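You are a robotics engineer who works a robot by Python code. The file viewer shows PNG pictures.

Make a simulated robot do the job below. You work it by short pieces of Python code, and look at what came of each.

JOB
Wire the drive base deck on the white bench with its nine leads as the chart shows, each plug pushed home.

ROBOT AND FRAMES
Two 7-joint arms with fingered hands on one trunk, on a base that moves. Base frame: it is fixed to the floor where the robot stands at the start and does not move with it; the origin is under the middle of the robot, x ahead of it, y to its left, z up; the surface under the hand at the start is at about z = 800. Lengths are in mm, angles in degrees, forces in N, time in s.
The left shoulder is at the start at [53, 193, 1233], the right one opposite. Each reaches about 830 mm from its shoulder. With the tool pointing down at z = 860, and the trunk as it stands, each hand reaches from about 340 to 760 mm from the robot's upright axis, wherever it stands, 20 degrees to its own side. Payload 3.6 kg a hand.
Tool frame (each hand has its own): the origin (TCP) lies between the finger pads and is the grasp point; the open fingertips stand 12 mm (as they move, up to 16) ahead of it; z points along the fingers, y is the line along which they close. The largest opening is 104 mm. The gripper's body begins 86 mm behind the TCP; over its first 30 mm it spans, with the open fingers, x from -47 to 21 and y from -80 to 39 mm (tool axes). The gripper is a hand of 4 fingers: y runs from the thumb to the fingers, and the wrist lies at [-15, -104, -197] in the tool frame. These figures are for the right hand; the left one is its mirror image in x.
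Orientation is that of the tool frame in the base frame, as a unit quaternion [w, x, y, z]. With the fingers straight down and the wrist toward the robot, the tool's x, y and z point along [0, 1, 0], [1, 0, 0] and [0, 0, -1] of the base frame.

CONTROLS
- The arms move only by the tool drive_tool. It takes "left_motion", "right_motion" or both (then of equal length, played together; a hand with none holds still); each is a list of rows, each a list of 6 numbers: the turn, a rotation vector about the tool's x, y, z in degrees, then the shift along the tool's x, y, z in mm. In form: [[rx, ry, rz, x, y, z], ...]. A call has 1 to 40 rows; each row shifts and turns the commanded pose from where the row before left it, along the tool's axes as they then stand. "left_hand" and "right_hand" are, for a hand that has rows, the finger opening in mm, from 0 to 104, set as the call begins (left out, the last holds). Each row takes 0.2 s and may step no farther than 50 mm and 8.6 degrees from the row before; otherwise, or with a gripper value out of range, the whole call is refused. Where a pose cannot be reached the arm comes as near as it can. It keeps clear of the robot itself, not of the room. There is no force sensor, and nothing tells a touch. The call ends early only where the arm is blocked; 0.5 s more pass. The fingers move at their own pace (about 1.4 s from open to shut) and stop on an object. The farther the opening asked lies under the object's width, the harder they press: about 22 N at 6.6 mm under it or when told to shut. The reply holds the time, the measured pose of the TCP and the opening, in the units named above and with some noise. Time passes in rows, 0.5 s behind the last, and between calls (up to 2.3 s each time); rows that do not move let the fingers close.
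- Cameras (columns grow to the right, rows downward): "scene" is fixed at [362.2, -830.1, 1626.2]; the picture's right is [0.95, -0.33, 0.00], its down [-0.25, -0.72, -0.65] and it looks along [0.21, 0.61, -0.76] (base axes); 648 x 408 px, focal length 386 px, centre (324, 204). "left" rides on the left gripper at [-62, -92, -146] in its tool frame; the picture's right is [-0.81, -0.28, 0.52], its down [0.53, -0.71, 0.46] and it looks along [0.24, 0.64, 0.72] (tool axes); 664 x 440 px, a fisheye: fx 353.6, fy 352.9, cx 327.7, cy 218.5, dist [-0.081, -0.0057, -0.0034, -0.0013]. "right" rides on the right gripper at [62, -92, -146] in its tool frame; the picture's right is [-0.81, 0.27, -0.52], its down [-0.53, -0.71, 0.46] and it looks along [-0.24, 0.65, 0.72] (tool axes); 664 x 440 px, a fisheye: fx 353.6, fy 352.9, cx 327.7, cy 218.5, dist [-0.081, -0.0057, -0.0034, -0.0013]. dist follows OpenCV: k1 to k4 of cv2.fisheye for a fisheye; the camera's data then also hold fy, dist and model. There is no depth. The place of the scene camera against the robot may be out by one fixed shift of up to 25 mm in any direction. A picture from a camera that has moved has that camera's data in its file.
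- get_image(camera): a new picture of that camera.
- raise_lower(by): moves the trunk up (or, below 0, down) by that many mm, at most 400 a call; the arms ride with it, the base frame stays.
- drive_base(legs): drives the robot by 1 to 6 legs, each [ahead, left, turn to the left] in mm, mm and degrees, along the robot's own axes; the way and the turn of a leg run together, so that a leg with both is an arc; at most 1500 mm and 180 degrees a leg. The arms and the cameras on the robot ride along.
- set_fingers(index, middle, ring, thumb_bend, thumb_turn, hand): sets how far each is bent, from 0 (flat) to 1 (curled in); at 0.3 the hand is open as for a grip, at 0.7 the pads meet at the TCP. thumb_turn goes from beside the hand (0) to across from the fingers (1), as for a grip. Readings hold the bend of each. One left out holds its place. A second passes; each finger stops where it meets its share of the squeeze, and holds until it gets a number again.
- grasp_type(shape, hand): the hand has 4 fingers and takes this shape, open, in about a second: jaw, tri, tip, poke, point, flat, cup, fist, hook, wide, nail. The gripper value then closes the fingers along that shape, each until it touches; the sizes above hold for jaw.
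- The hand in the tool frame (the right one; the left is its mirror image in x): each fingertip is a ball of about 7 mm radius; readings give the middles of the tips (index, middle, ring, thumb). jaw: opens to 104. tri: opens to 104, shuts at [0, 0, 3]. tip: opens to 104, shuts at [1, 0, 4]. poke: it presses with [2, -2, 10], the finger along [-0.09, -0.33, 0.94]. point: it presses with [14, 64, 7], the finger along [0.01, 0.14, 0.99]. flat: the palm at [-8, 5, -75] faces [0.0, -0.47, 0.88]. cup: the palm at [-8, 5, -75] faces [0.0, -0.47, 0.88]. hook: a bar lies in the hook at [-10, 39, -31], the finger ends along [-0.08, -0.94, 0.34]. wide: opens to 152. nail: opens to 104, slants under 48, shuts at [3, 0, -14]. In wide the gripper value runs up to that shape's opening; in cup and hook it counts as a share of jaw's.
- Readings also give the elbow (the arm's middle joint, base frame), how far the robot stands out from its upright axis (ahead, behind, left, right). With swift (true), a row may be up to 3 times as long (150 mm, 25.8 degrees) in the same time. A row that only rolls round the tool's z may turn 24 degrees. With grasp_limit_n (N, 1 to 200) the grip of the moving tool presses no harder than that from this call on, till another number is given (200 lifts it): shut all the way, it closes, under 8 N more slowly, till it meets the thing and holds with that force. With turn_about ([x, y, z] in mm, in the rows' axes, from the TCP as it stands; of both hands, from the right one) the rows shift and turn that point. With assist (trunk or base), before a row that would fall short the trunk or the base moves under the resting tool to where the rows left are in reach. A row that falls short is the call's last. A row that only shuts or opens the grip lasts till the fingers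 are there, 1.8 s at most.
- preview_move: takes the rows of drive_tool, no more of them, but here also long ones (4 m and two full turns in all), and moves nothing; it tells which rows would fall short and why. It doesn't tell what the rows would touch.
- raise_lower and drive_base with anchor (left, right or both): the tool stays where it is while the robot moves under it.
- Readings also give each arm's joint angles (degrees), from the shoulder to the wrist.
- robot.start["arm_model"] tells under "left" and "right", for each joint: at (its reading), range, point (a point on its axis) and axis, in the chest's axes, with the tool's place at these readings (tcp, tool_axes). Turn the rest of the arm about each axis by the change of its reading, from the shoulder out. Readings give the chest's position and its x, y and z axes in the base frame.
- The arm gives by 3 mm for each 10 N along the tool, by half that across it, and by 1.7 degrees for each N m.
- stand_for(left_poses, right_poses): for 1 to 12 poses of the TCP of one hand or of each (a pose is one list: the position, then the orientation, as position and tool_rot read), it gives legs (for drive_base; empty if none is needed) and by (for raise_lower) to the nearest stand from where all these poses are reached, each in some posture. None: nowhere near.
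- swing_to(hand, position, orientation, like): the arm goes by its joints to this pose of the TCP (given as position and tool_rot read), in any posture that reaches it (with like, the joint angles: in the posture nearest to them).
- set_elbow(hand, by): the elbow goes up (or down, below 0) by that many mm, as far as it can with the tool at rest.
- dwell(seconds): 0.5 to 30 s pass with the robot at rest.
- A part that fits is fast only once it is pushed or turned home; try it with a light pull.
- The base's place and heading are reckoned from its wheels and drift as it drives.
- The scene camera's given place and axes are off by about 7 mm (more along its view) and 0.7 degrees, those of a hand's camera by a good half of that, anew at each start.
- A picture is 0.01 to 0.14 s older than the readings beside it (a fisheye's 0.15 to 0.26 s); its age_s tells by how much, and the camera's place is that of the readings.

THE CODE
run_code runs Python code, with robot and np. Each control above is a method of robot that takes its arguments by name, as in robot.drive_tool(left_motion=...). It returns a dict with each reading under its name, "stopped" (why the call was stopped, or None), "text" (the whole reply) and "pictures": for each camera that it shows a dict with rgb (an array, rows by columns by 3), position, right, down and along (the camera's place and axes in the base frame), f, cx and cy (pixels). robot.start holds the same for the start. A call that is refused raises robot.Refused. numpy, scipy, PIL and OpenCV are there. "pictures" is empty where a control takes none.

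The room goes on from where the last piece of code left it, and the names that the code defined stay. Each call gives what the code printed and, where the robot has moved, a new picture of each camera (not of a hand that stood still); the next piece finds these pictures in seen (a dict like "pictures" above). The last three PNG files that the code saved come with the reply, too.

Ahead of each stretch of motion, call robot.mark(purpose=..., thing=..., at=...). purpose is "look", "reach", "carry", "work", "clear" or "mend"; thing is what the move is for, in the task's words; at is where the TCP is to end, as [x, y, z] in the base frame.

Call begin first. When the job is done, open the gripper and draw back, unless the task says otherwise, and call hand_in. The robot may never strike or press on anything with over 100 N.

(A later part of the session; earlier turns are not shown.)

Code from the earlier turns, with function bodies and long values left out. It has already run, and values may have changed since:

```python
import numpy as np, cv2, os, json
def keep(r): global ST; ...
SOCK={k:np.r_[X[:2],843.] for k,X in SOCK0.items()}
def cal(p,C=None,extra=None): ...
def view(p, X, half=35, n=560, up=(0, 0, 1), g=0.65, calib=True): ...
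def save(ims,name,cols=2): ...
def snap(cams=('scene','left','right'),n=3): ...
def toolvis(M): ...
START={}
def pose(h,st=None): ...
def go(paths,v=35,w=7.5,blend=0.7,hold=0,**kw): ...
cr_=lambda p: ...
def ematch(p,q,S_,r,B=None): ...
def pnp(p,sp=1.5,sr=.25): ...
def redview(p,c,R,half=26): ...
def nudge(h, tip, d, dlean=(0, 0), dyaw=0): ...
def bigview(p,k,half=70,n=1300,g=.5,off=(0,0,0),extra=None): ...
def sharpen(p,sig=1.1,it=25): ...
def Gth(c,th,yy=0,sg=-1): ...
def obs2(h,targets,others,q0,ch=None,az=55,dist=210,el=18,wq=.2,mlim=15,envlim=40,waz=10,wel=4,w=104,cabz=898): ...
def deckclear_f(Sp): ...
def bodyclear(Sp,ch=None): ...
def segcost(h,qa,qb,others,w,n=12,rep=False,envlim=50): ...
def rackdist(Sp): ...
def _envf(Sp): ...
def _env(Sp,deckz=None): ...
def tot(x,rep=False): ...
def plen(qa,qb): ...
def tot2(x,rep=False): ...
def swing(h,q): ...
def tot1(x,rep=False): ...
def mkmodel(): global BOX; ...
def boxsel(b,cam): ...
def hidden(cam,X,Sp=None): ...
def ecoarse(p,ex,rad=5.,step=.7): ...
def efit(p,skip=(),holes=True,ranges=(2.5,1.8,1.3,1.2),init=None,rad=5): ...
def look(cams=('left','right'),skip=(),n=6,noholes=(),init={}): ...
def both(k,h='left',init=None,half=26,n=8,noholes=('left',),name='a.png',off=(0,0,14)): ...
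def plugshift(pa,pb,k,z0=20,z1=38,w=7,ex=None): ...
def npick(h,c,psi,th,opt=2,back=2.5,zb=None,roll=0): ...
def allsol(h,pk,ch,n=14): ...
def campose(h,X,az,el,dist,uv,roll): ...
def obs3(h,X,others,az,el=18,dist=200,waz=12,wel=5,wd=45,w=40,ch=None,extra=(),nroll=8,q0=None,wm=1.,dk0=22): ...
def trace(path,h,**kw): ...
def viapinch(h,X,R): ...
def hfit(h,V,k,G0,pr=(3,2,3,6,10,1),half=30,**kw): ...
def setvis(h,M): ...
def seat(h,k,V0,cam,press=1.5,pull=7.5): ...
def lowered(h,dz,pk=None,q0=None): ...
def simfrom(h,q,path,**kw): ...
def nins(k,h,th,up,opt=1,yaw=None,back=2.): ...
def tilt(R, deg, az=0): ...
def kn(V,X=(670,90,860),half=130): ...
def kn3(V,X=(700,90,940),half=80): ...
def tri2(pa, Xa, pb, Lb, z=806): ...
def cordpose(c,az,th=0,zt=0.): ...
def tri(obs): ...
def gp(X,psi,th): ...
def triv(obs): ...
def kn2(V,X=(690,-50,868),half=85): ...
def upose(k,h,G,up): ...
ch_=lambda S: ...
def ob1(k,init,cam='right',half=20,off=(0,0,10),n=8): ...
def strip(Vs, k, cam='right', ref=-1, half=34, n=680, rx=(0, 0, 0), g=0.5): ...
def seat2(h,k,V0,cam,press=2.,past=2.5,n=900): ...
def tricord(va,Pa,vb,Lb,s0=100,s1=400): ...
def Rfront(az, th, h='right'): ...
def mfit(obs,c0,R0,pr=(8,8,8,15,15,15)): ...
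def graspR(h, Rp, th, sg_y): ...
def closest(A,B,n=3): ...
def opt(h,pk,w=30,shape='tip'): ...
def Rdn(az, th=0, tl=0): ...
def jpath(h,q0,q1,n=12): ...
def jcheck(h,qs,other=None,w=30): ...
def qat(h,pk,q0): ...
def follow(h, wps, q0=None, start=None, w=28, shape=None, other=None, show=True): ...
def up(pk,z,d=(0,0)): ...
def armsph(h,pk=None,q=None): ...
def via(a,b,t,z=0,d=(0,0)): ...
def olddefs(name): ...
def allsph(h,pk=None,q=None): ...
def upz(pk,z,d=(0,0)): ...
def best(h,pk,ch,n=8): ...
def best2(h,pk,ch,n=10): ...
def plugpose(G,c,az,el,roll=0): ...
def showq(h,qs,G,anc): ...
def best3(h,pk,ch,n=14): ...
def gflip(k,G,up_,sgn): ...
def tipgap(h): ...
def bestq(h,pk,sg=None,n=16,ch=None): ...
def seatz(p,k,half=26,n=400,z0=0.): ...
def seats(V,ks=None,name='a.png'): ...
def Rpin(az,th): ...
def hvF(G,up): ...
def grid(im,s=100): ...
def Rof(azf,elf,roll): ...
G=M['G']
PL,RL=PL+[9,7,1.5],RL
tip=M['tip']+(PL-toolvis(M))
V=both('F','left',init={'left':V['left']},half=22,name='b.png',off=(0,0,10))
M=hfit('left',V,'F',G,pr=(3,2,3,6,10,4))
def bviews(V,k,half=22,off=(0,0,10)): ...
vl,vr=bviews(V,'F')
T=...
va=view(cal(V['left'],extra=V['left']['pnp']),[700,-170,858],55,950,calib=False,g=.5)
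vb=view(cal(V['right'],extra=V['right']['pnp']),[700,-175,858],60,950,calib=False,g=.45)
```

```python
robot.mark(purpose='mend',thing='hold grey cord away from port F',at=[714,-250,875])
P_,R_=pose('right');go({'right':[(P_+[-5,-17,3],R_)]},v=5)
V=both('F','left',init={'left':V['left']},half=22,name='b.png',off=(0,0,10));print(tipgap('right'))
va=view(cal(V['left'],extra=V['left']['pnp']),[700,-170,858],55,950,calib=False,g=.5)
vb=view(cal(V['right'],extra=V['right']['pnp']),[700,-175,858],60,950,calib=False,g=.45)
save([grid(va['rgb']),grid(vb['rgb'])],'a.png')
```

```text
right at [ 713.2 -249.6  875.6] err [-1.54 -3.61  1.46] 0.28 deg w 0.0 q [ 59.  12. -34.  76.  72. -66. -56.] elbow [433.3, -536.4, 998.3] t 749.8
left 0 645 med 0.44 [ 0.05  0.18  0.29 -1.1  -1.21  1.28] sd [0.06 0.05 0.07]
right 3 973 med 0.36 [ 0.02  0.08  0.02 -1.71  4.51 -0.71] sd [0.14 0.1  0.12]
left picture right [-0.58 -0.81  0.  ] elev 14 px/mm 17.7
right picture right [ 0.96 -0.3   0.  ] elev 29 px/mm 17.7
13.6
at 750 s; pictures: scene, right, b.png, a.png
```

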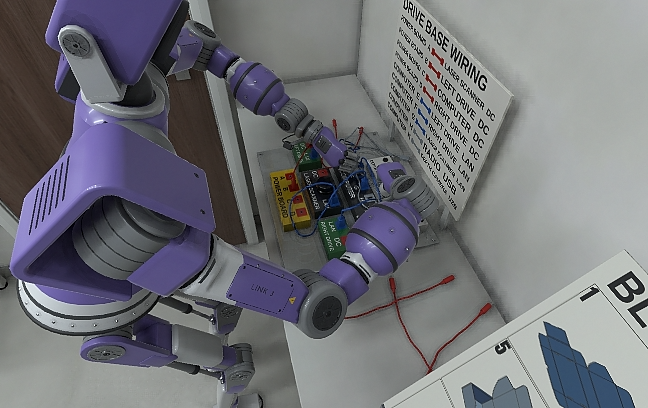

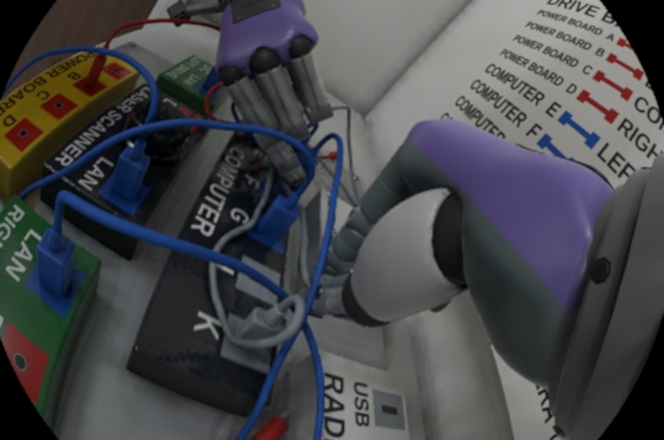

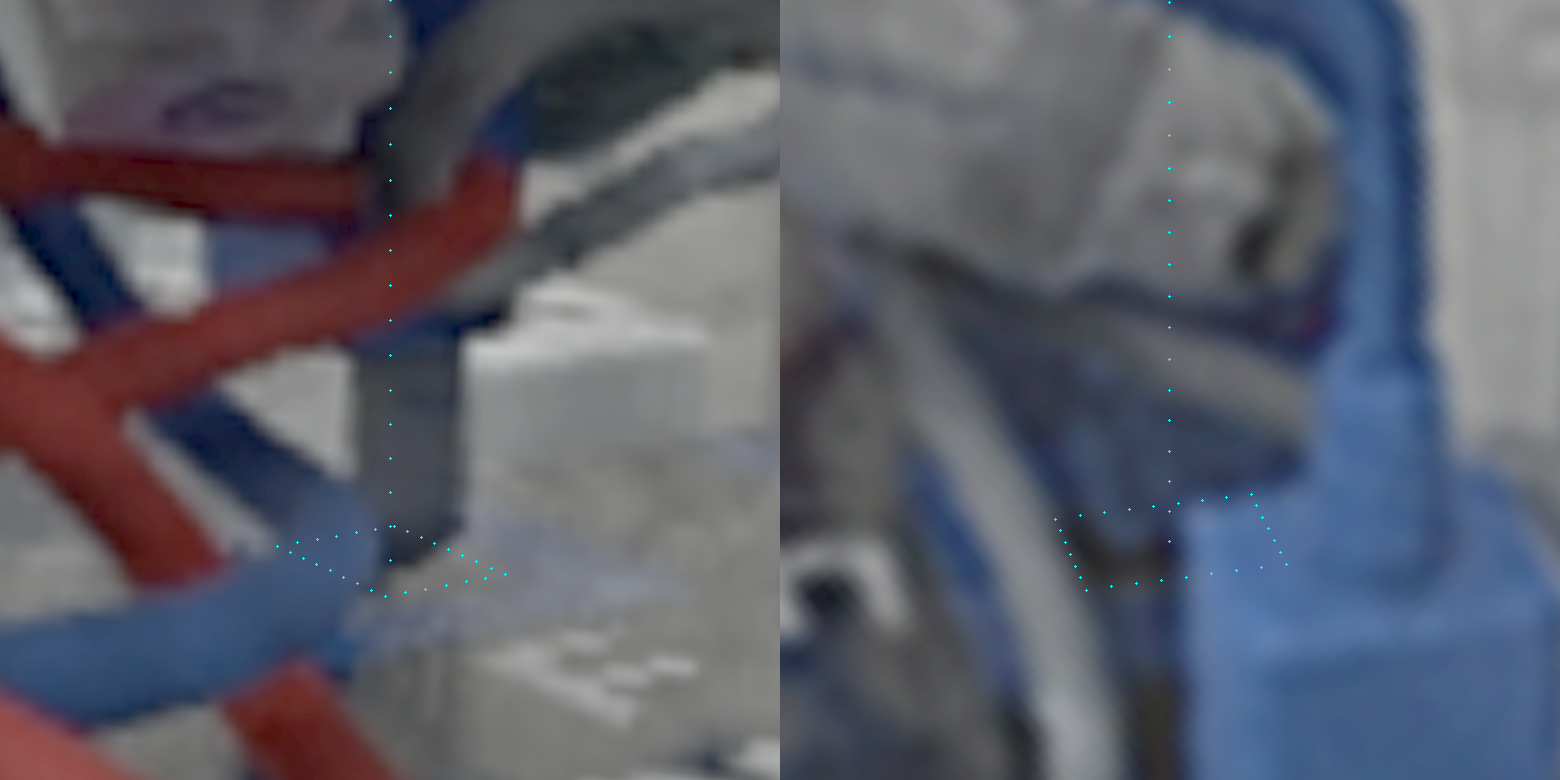

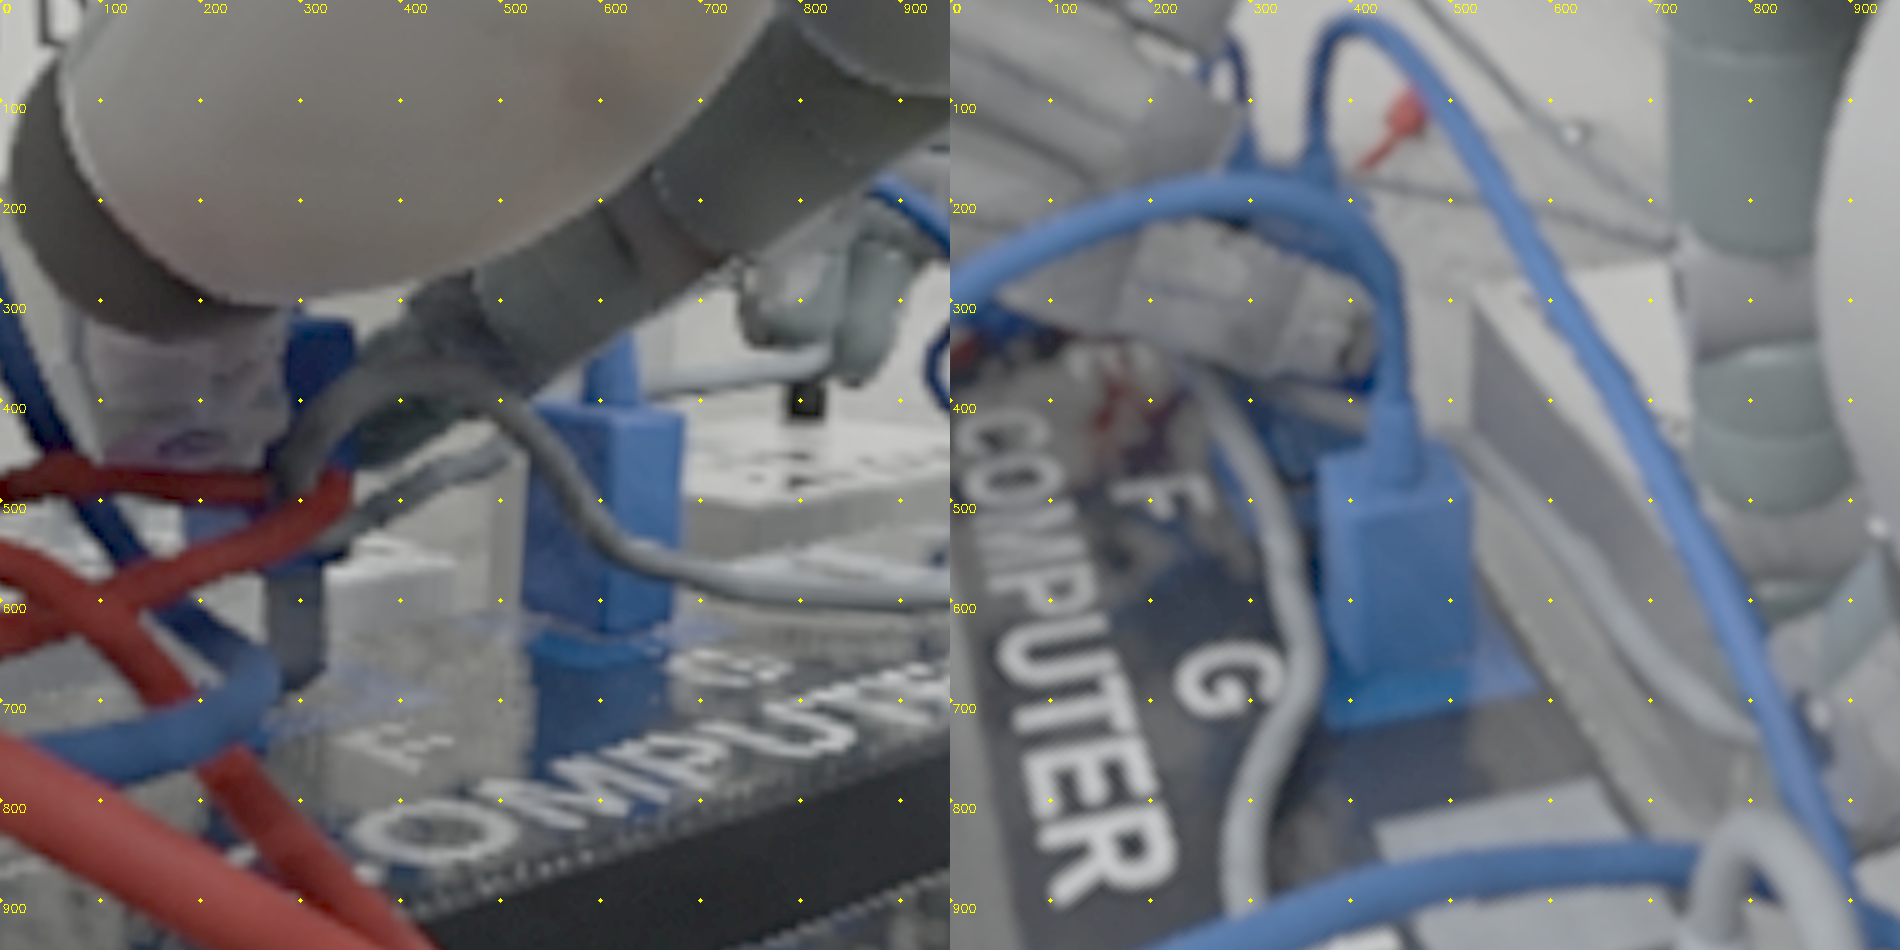

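```python
G1=(np.array([0.3,-0.8,5.6]),M['G'][1]);G1=(G1[0],G[1])
M=hfit('left',V,'F',G1,pr=(1.5,1,1.5,2,3,2),half=24,ranges=(1.5,1.2,1,1))
```

```text
x [ 0.04  0.06  0.54 -0.2  -3.92 -0.49] 
sd [0.08 0.09 0.14 0.31 0.6  1.2 ] inl [31, 44] med res 0.17
tip-socket [1.43 0.96 1.92] lean x,y deg [-1.25  1.05] yaw 2.2 | G [ 0.27 -1.34  5.54] axis [-0.81 -0.16  0.56] vis-kin [-0.73  0.08  0.54]
at 750 s; pictures: a.png
```

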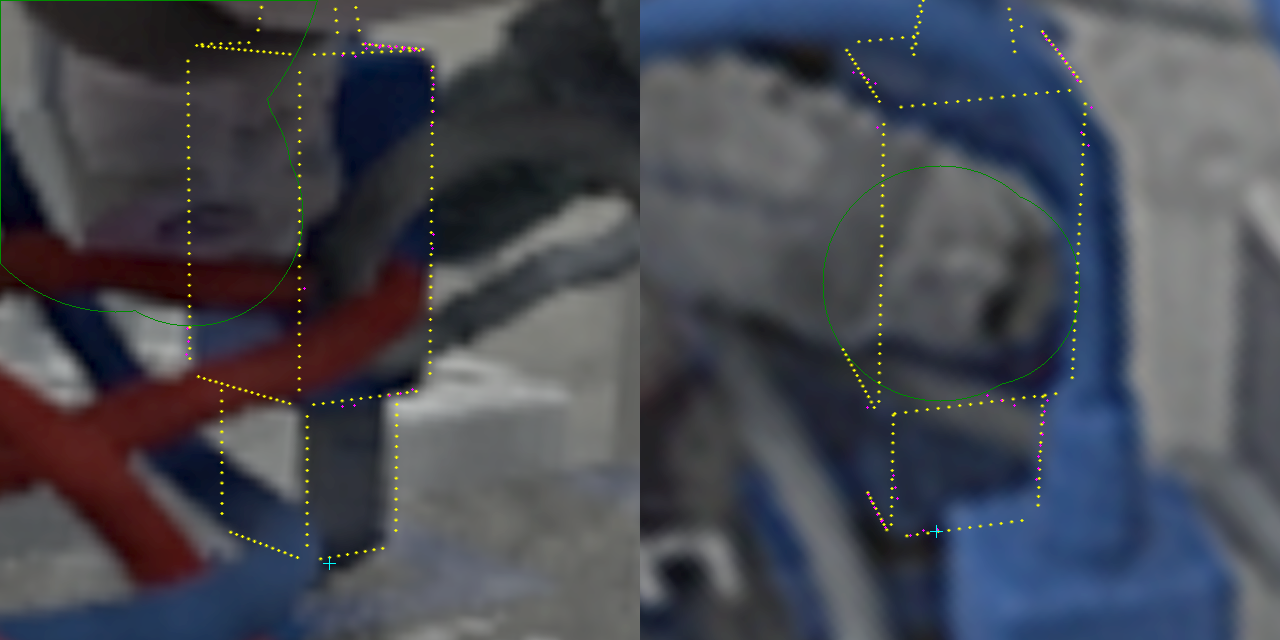

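```python
robot.mark(purpose='work',thing='push blue plug home in computer port F',at=[693,-140,857])
G=M['G'];P_,R_=pose('left');go({'left':[(P_+[-1.3,-1.4,0],R_)]},v=2)
V=both('F','left',init={'left':V['left']},half=18,name='b.png',off=(0,0,8));M=hfit('left',V,'F',G,pr=(1.5,1,1.5,2,3,2),half=24,ranges=(1.5,1.2,1,1))
```

```text
left at [ 693.8 -140.1  868.7] err [ 3.29  1.91 -0.93] 0.63 deg w 9.3 q [ 68.  63. -83. 105.  51.   3. -51.] elbow [359.9, 160.7, 1115.9] t 750.4
left 0 638 med 0.44 [-0.07  0.18  0.07 -0.64 -1.16  0.07] sd [0.07 0.06 0.07]
right 3 902 med 0.35 [ 0.13  0.12  0.04 -1.13  3.99 -0.3 ] sd [0.14 0.1  0.12]
left picture right [-0.58 -0.82  0.  ] elev 14 px/mm 21.7
right picture right [ 0.96 -0.29  0.  ] elev 30 px/mm 21.7
x [-0.06 -0.19 -0.2   0.31 -1.12 -1.45] 
sd [0.09 0.11 0.15 0.35 0.7  1.23] inl [27, 51] med res 0.24
tip-socket [0.42 0.54 1.86] lean x,y deg [-1.54  2.16] yaw 3.6 | G [ 0.4  -1.14  5.68] axis [-0.81 -0.18  0.55] vis-kin [-1.3  -0.8   0.01]
at 750 s; pictures: scene, b.png, a.png
```

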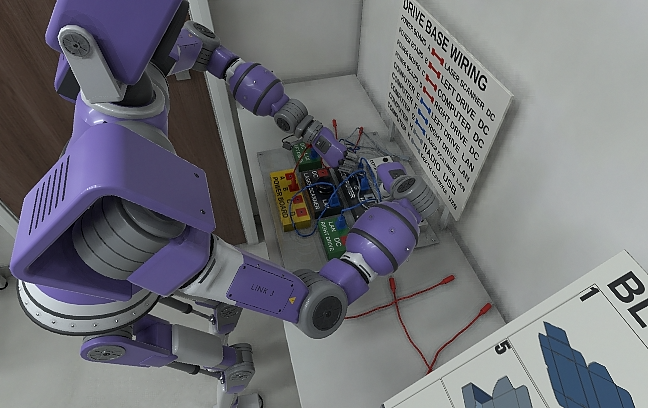

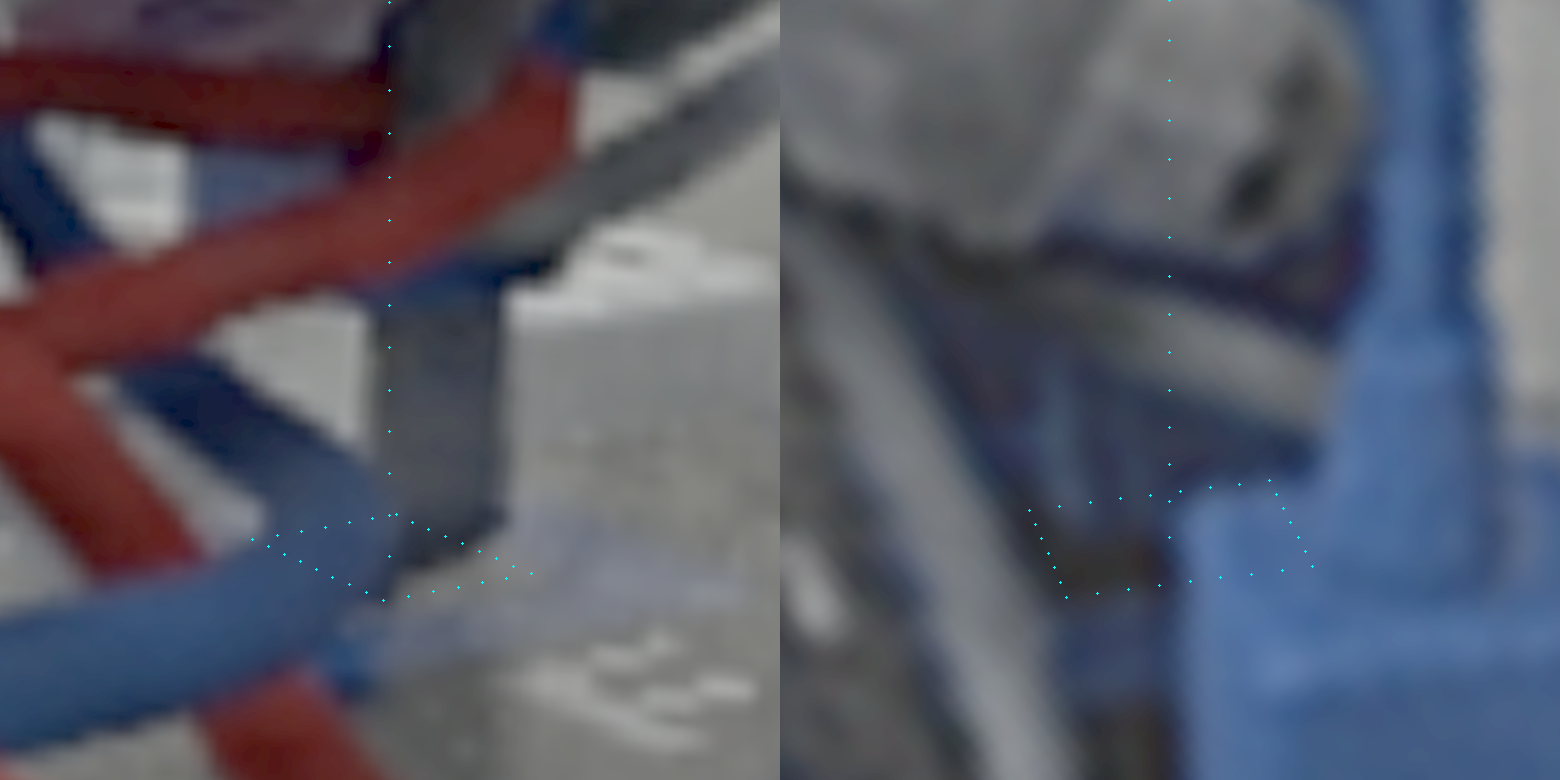

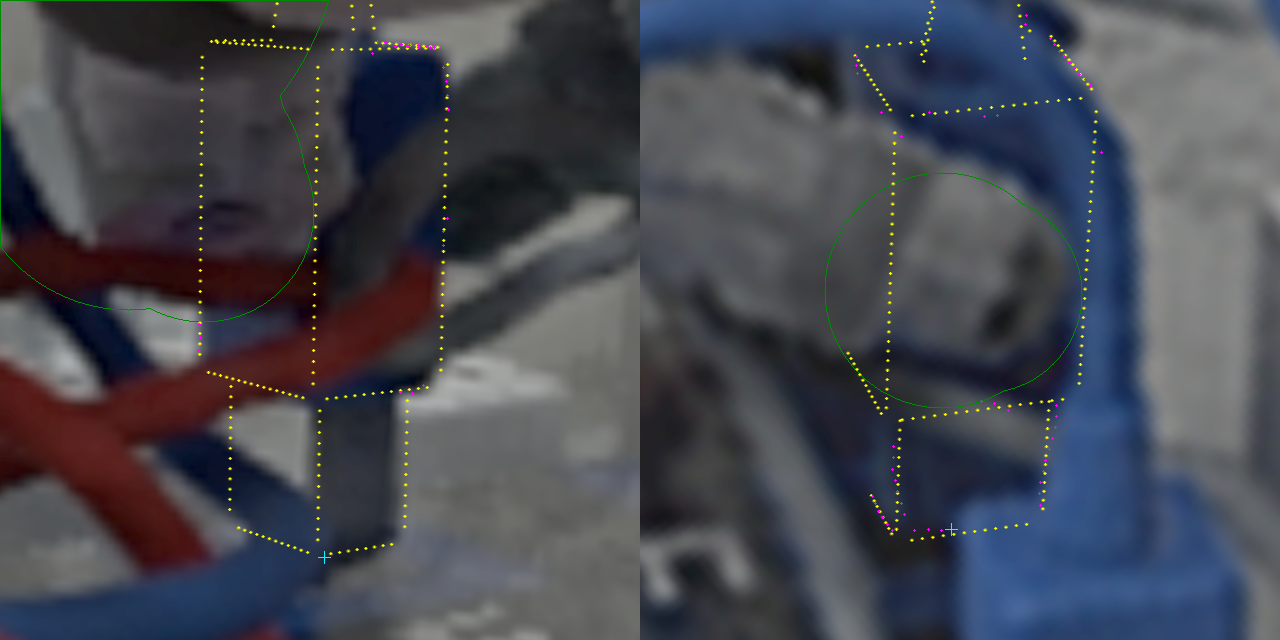

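```python
P_,R_=pose('left');go({'left':[(P_+[-0.2,-1.0,-0.3],R_),(P_+[0.1,-1.0,-7],R_)]},v=1.5,blend=.1)
V=both('F','left',init={'left':V['left']},half=18,name='b.png',off=(0,0,8));M=hfit('left',V,'F',G,pr=(1.5,1,1.5,2,3,2),half=24,ranges=(1.5,1.2,1,1));print(ST['left_fingertips'])
```

```text
left at [ 692.8 -142.6  862.8] err [2.19 0.41 0.17] 0.56 deg w 9.3 q [ 67.  62. -82. 104.  51.   3. -51.] elbow [360.4, 160.1, 1110.2] t 751.9
left 0 599 med 0.40 [-0.02  0.28  0.01 -0.98 -1.52  1.98] sd [0.07 0.06 0.07]
right 3 874 med 0.35 [ 0.08  0.12  0.09 -0.8   4.03 -0.19] sd [0.14 0.1  0.13]
left picture right [-0.57 -0.82  0.  ] elev 13 px/mm 21.7
right picture right [ 0.96 -0.29  0.  ] elev 30 px/mm 21.7
x [-0.27 -0.22 -0.11  0.27 -1.97  1.17] 
sd [0.12 0.16 0.29 0.64 1.05 1.56] inl [34, 23] med res 0.16
tip-socket [-0.56 -1.29 -2.15] lean x,y deg [-1.42  2.94] yaw 0.9 | G [ 0.6  -1.2   5.57] axis [-0.81 -0.2   0.55] vis-kin [-1.37 -0.54  1.68]
[[-1.4, 10.7, 4.2], [8.9, -2.3, -59.4], [25.2, -3.6, -65.6], [2.9, -10.0, 2.2]]
at 752 s; pictures: scene, left, b.png, a.png
```

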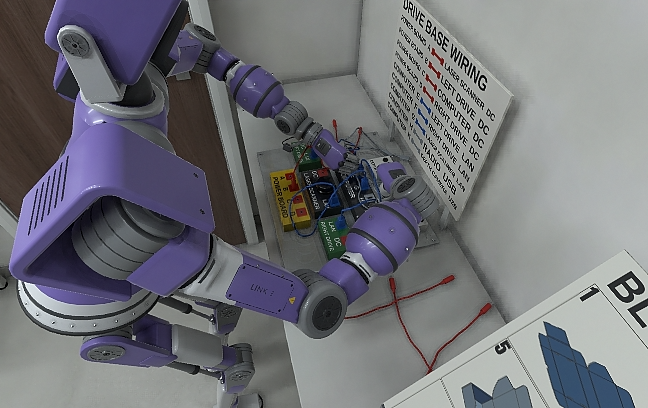

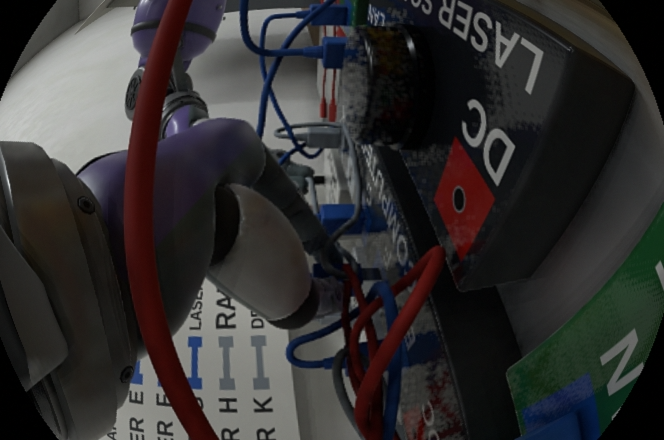

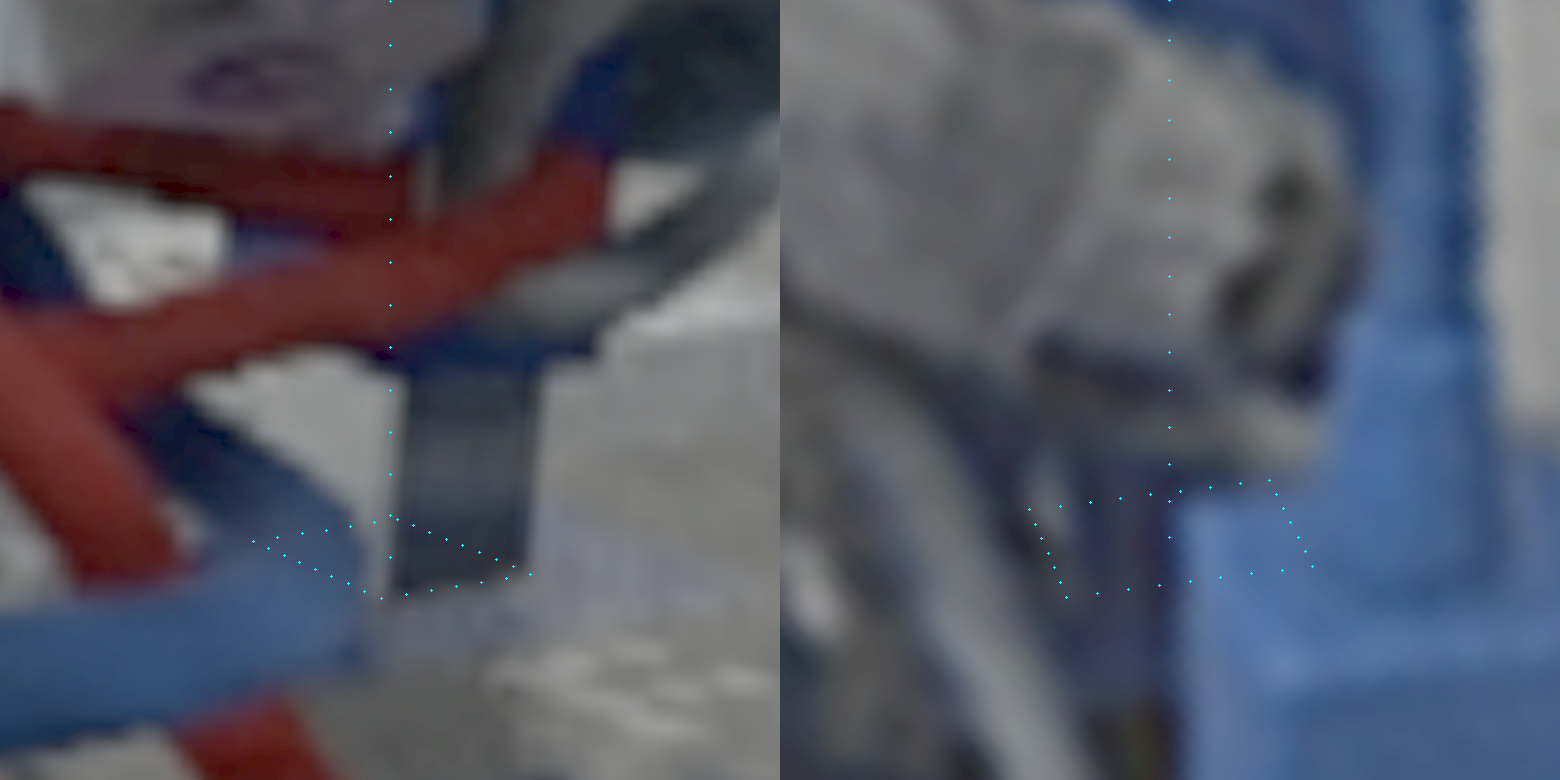

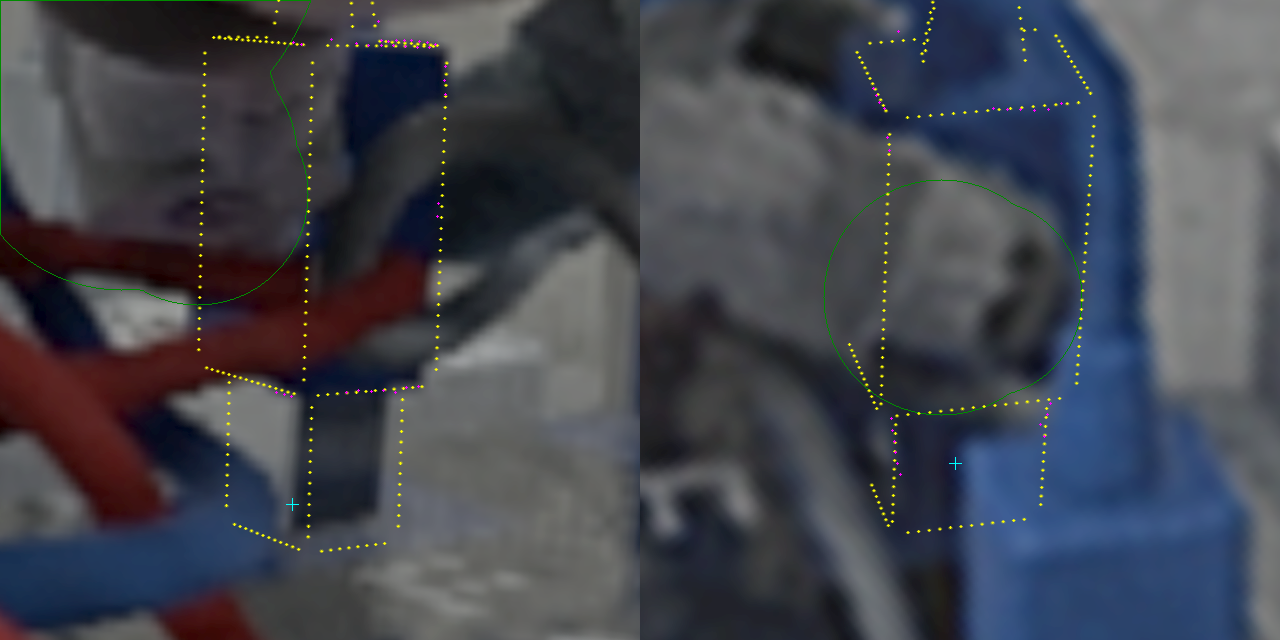

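```python
P_,R_=pose('left');go({'left':[(P_+[0.7,0.7,-4],R_),(P_+[1.2,0.9,-13],R_)]},v=3,blend=.3)
V=both('F','left',init={'left':V['left']},half=18,name='b.png',off=(0,0,8));print(ST['left_fingertips'])
```

```text
left at [ 691.5 -142.1  858. ] err [-0.31  0.01  8.37] 0.89 deg w 9.4 q [ 66.  61. -82. 103.  50.   5. -51.] elbow [362.5, 158.8, 1106.7] t 753.2
left 0 578 med 0.35 [ 0.02  0.13 -0.1   0.44 -0.68  1.35] sd [0.06 0.04 0.07]
right 3 914 med 0.38 [ 0.08  0.04  0.06 -0.16  3.16  0.43] sd [0.15 0.11 0.13]
left picture right [-0.57 -0.82  0.  ] elev 10 px/mm 21.7
right picture right [ 0.96 -0.3   0.  ] elev 30 px/mm 21.7
[[-1.4, 10.7, 4.2], [8.9, -2.3, -59.4], [25.2, -3.6, -65.6], [5.5, -9.4, 0.7]]
at 753 s; pictures: scene, left, b.png
```

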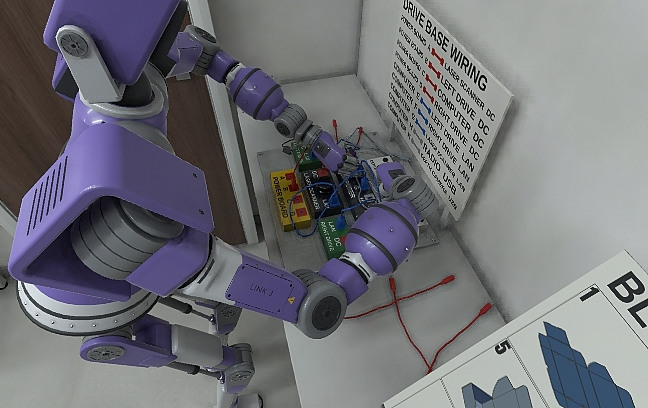

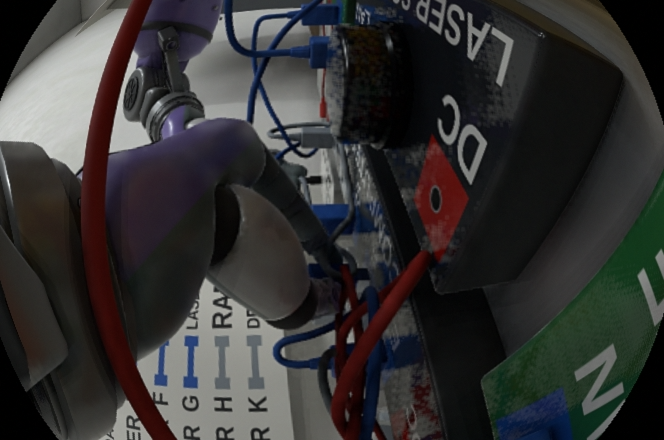

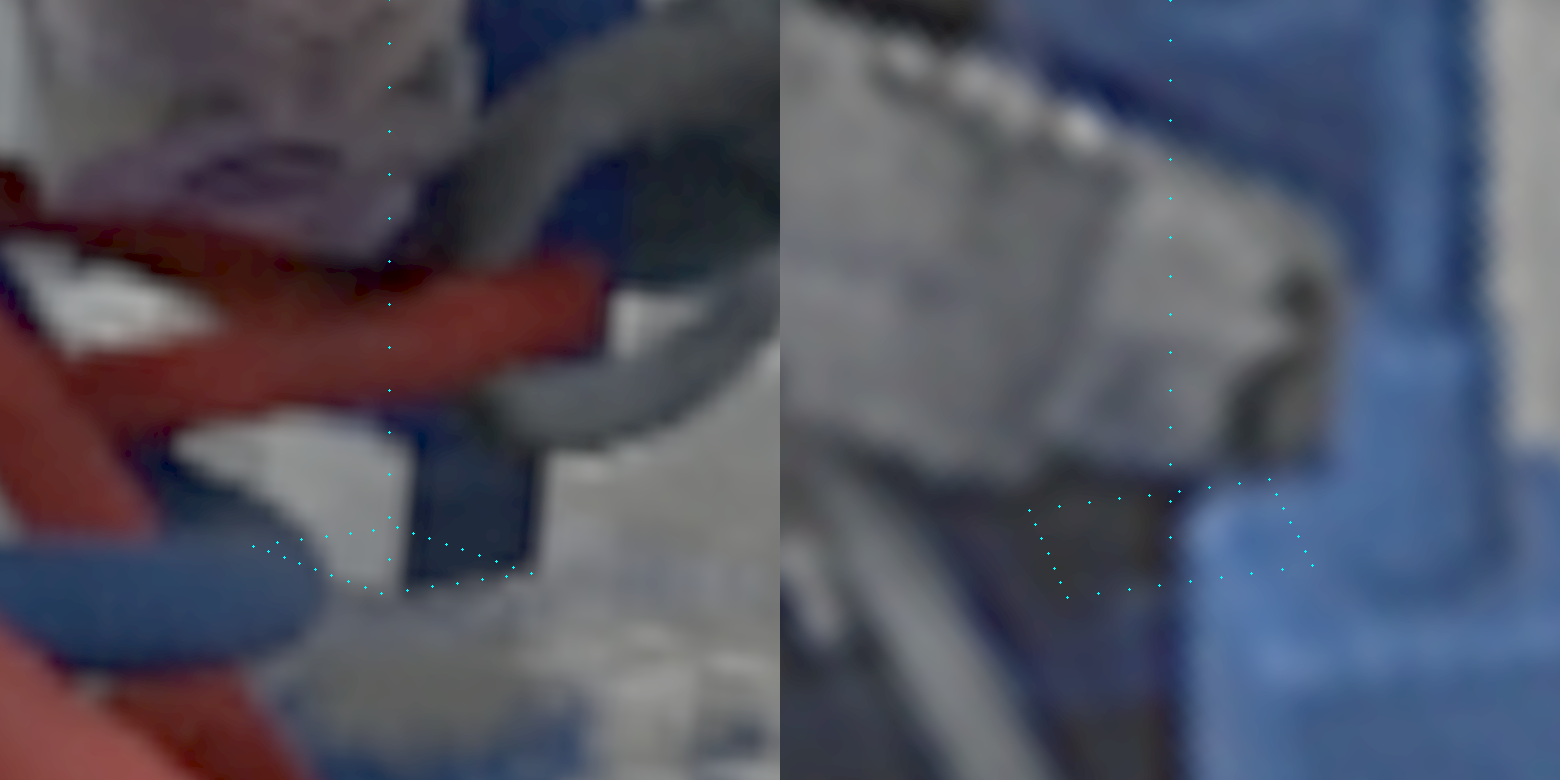

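```python
P_,R_=pose('left');go({'left':[(P_+[0,0,8.5],R_)]},v=3)
r=keep(robot.drive_tool(left_motion=[[0]*6],left_hand=22))
P_,R_=pose('left');go({'left':[(P_+[0,0.3,14],R_)]},v=5)
V=both('F','left',init={'left':V['left']},half=26,name='b.png',off=(0,0,16));print(ST['left_fingertips'])
```

```text
left at [ 693.  -140.5  859.3] err [1.19 1.61 1.17] 0.63 deg w 9.3 q [ 67.  62. -82. 104.  50.   4. -51.] elbow [360.4, 161.1, 1107.9] t 754.4
left at [ 693.  -141.8  872.1] err [ 1.19  0.01 -0.03] 0.59 deg w 23.1 q [ 68.  63. -82. 106.  51.   3. -50.] elbow [360.3, 162.8, 1116.5] t 757.2
left 0 647 med 0.40 [-0.08  0.15  0.02 -0.33 -0.88 -0.05] sd [0.07 0.06 0.07]
right 3 912 med 0.37 [ 0.12  0.06  0.05 -0.67  3.68 -0.1 ] sd [0.14 0.1  0.13]
left picture right [-0.57 -0.82  0.  ] elev 13 px/mm 15.0
right picture right [ 0.96 -0.29  0.  ] elev 29 px/mm 15.0
[[-0.1, 17.7, 3.7], [9.1, -3.6, -46.8], [25.0, -6.5, -55.4], [-0.5, -19.1, 2.8]]
at 757 s; pictures: scene, left, b.png
```

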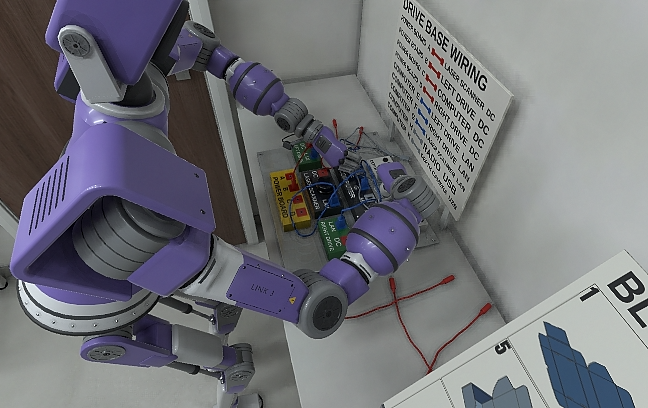

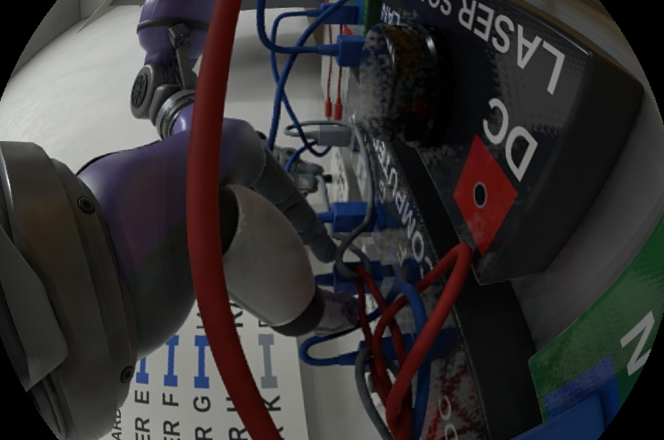

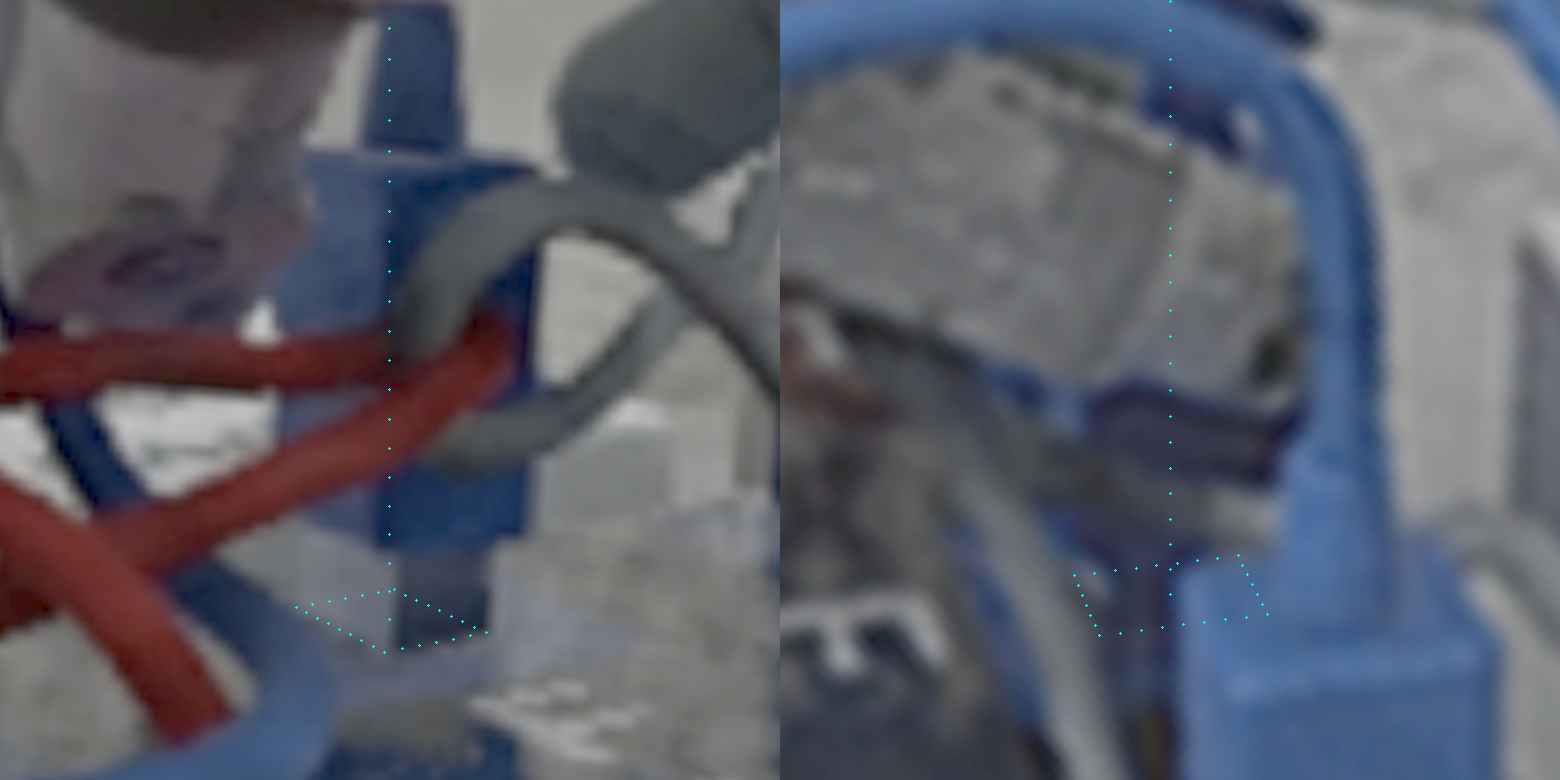

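```python
P_,R_=pose('left');go({'left':[(P_+[1,0.3,1.5],R_)]},v=3)
r=keep(robot.drive_tool(left_motion=[[0]*6],left_hand=0,grasp_limit_n=18));print(ST['left_fingertips'],tipgap('left'))
V1=snap(('left',),4)
P_,R_=pose('left');go({'left':[(P_+[0.5,0,-13],R_)]},v=3)
V=both('F','left',init={'left':V['left']},half=26,name='b.png',off=(0,0,16));print(ST['left_fingertips'])
```

```text
left at [ 695.4 -141.2  873.6] err [ 2.59  0.31 -0.03] 0.59 deg w 23.1 q [ 69.  63. -83. 105.  51.   3. -49.] elbow [358.2, 163.2, 1117.5] t 758.0
[[-1.3, 10.1, 3.7], [8.0, -3.5, -53.6], [25.2, -6.9, -60.8], [-0.5, -12.1, 2.4]] 22.3
left at [ 695.8 -142.4  864.4] err [ 2.49 -0.89  3.77] 0.64 deg w 6.7 q [ 68.  62. -83. 104.  50.   4. -50.] elbow [364.5, 160.9, 1113.9] t 761.1
left 0 597 med 0.41 [-0.01  0.04  0.2  -1.74 -1.39  2.24] sd [0.06 0.05 0.07]
right 3 961 med 0.35 [ 0.07  0.1   0.12 -0.54  3.61  0.32] sd [0.14 0.1  0.12]
left picture right [-0.58 -0.82  0.  ] elev 11 px/mm 15.0
right picture right [ 0.96 -0.29  0.  ] elev 29 px/mm 15.0
[[-1.3, 10.1, 3.7], [7.6, -2.3, -58.0], [26.1, -5.4, -66.2], [1.5, -10.9, 2.5]]
at 761 s; pictures: scene, left, b.png
```

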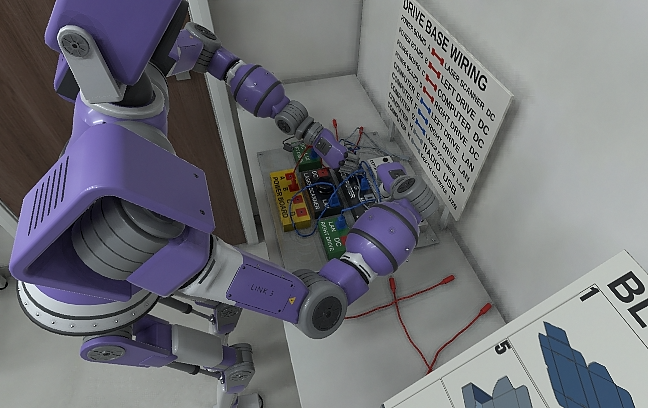

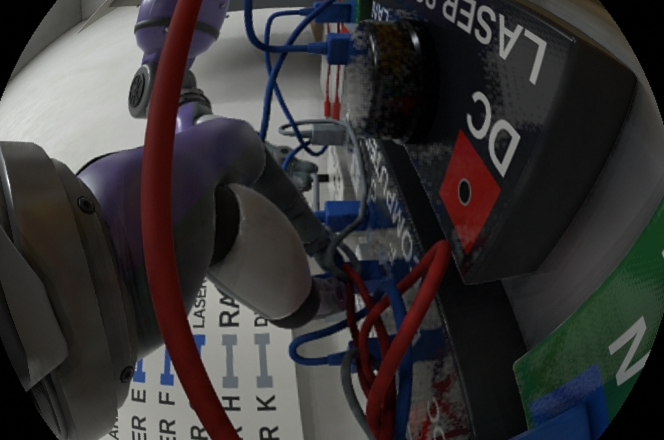

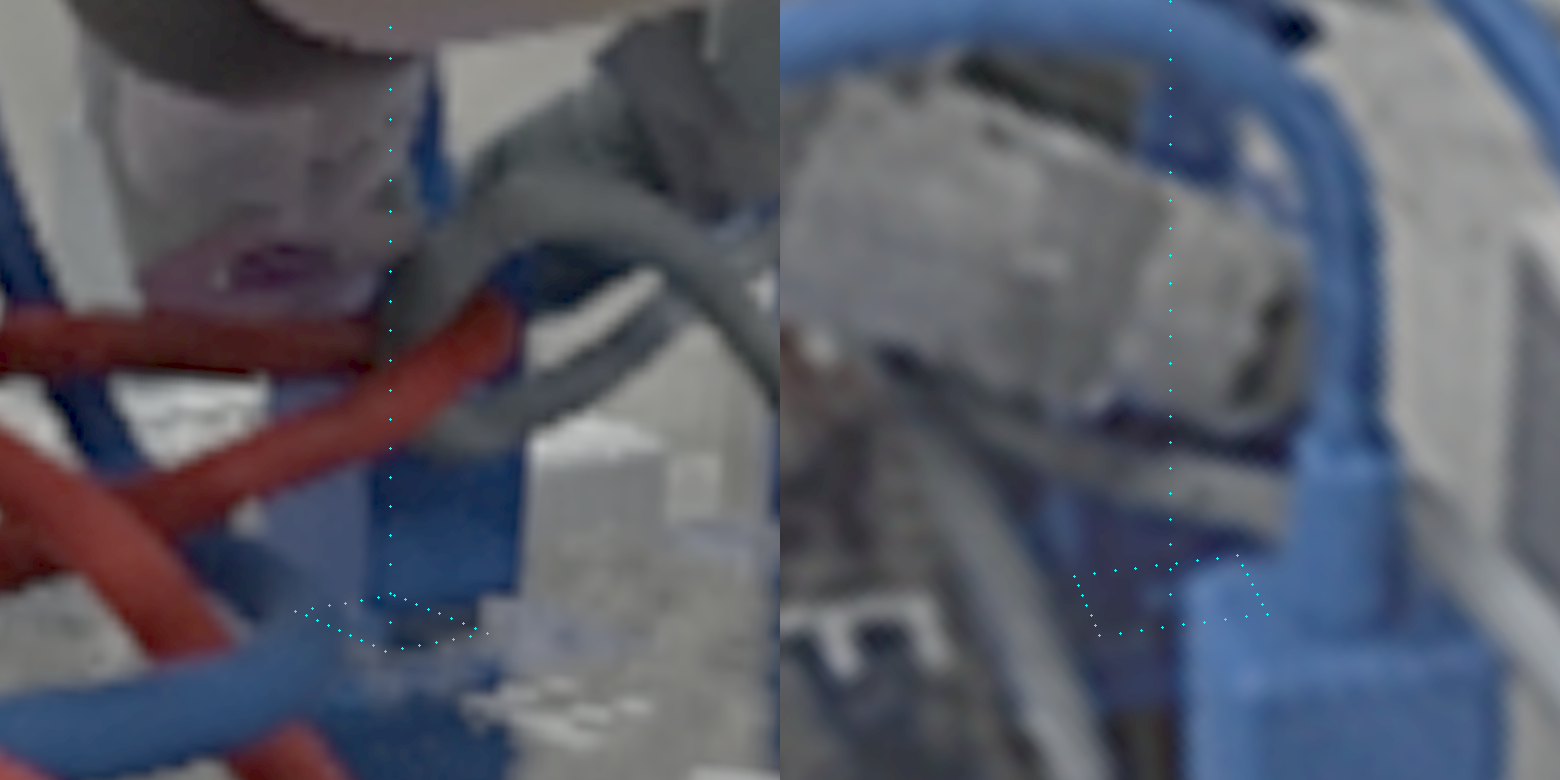

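```python
r=keep(robot.drive_tool(left_motion=[[0]*6],left_hand=0,grasp_limit_n=30))
P_,R_=pose('left');go({'left':[(P_+[-0.3,0.8,-4.5],R_)]},v=2)
V=both('F','left',init={'left':V['left']},half=26,name='b.png',off=(0,0,16));print(ST['left_fingertips'])
```

```text
left at [ 695.3 -140.9  863.9] err [ 2.29 -0.19  7.77] 0.76 deg w 6.2 q [ 68.  62. -84. 103.  50.   5. -50.] elbow [360.8, 160.0, 1112.1] t 762.6
left 0 584 med 0.42 [ 0.    0.2   0.   -0.09 -1.45  0.71] sd [0.06 0.05 0.06]
right 3 953 med 0.35 [ 0.08  0.11  0.12 -0.41  3.35 -0.55] sd [0.14 0.1  0.12]
left picture right [-0.58 -0.82  0.  ] elev 10 px/mm 15.0
right picture right [ 0.96 -0.29  0.  ] elev 29 px/mm 15.0
[[-1.3, 10.4, 4.0], [7.1, -1.8, -59.3], [24.8, -3.2, -65.8], [3.6, -9.9, 2.0]]
at 763 s; pictures: scene, b.png
```

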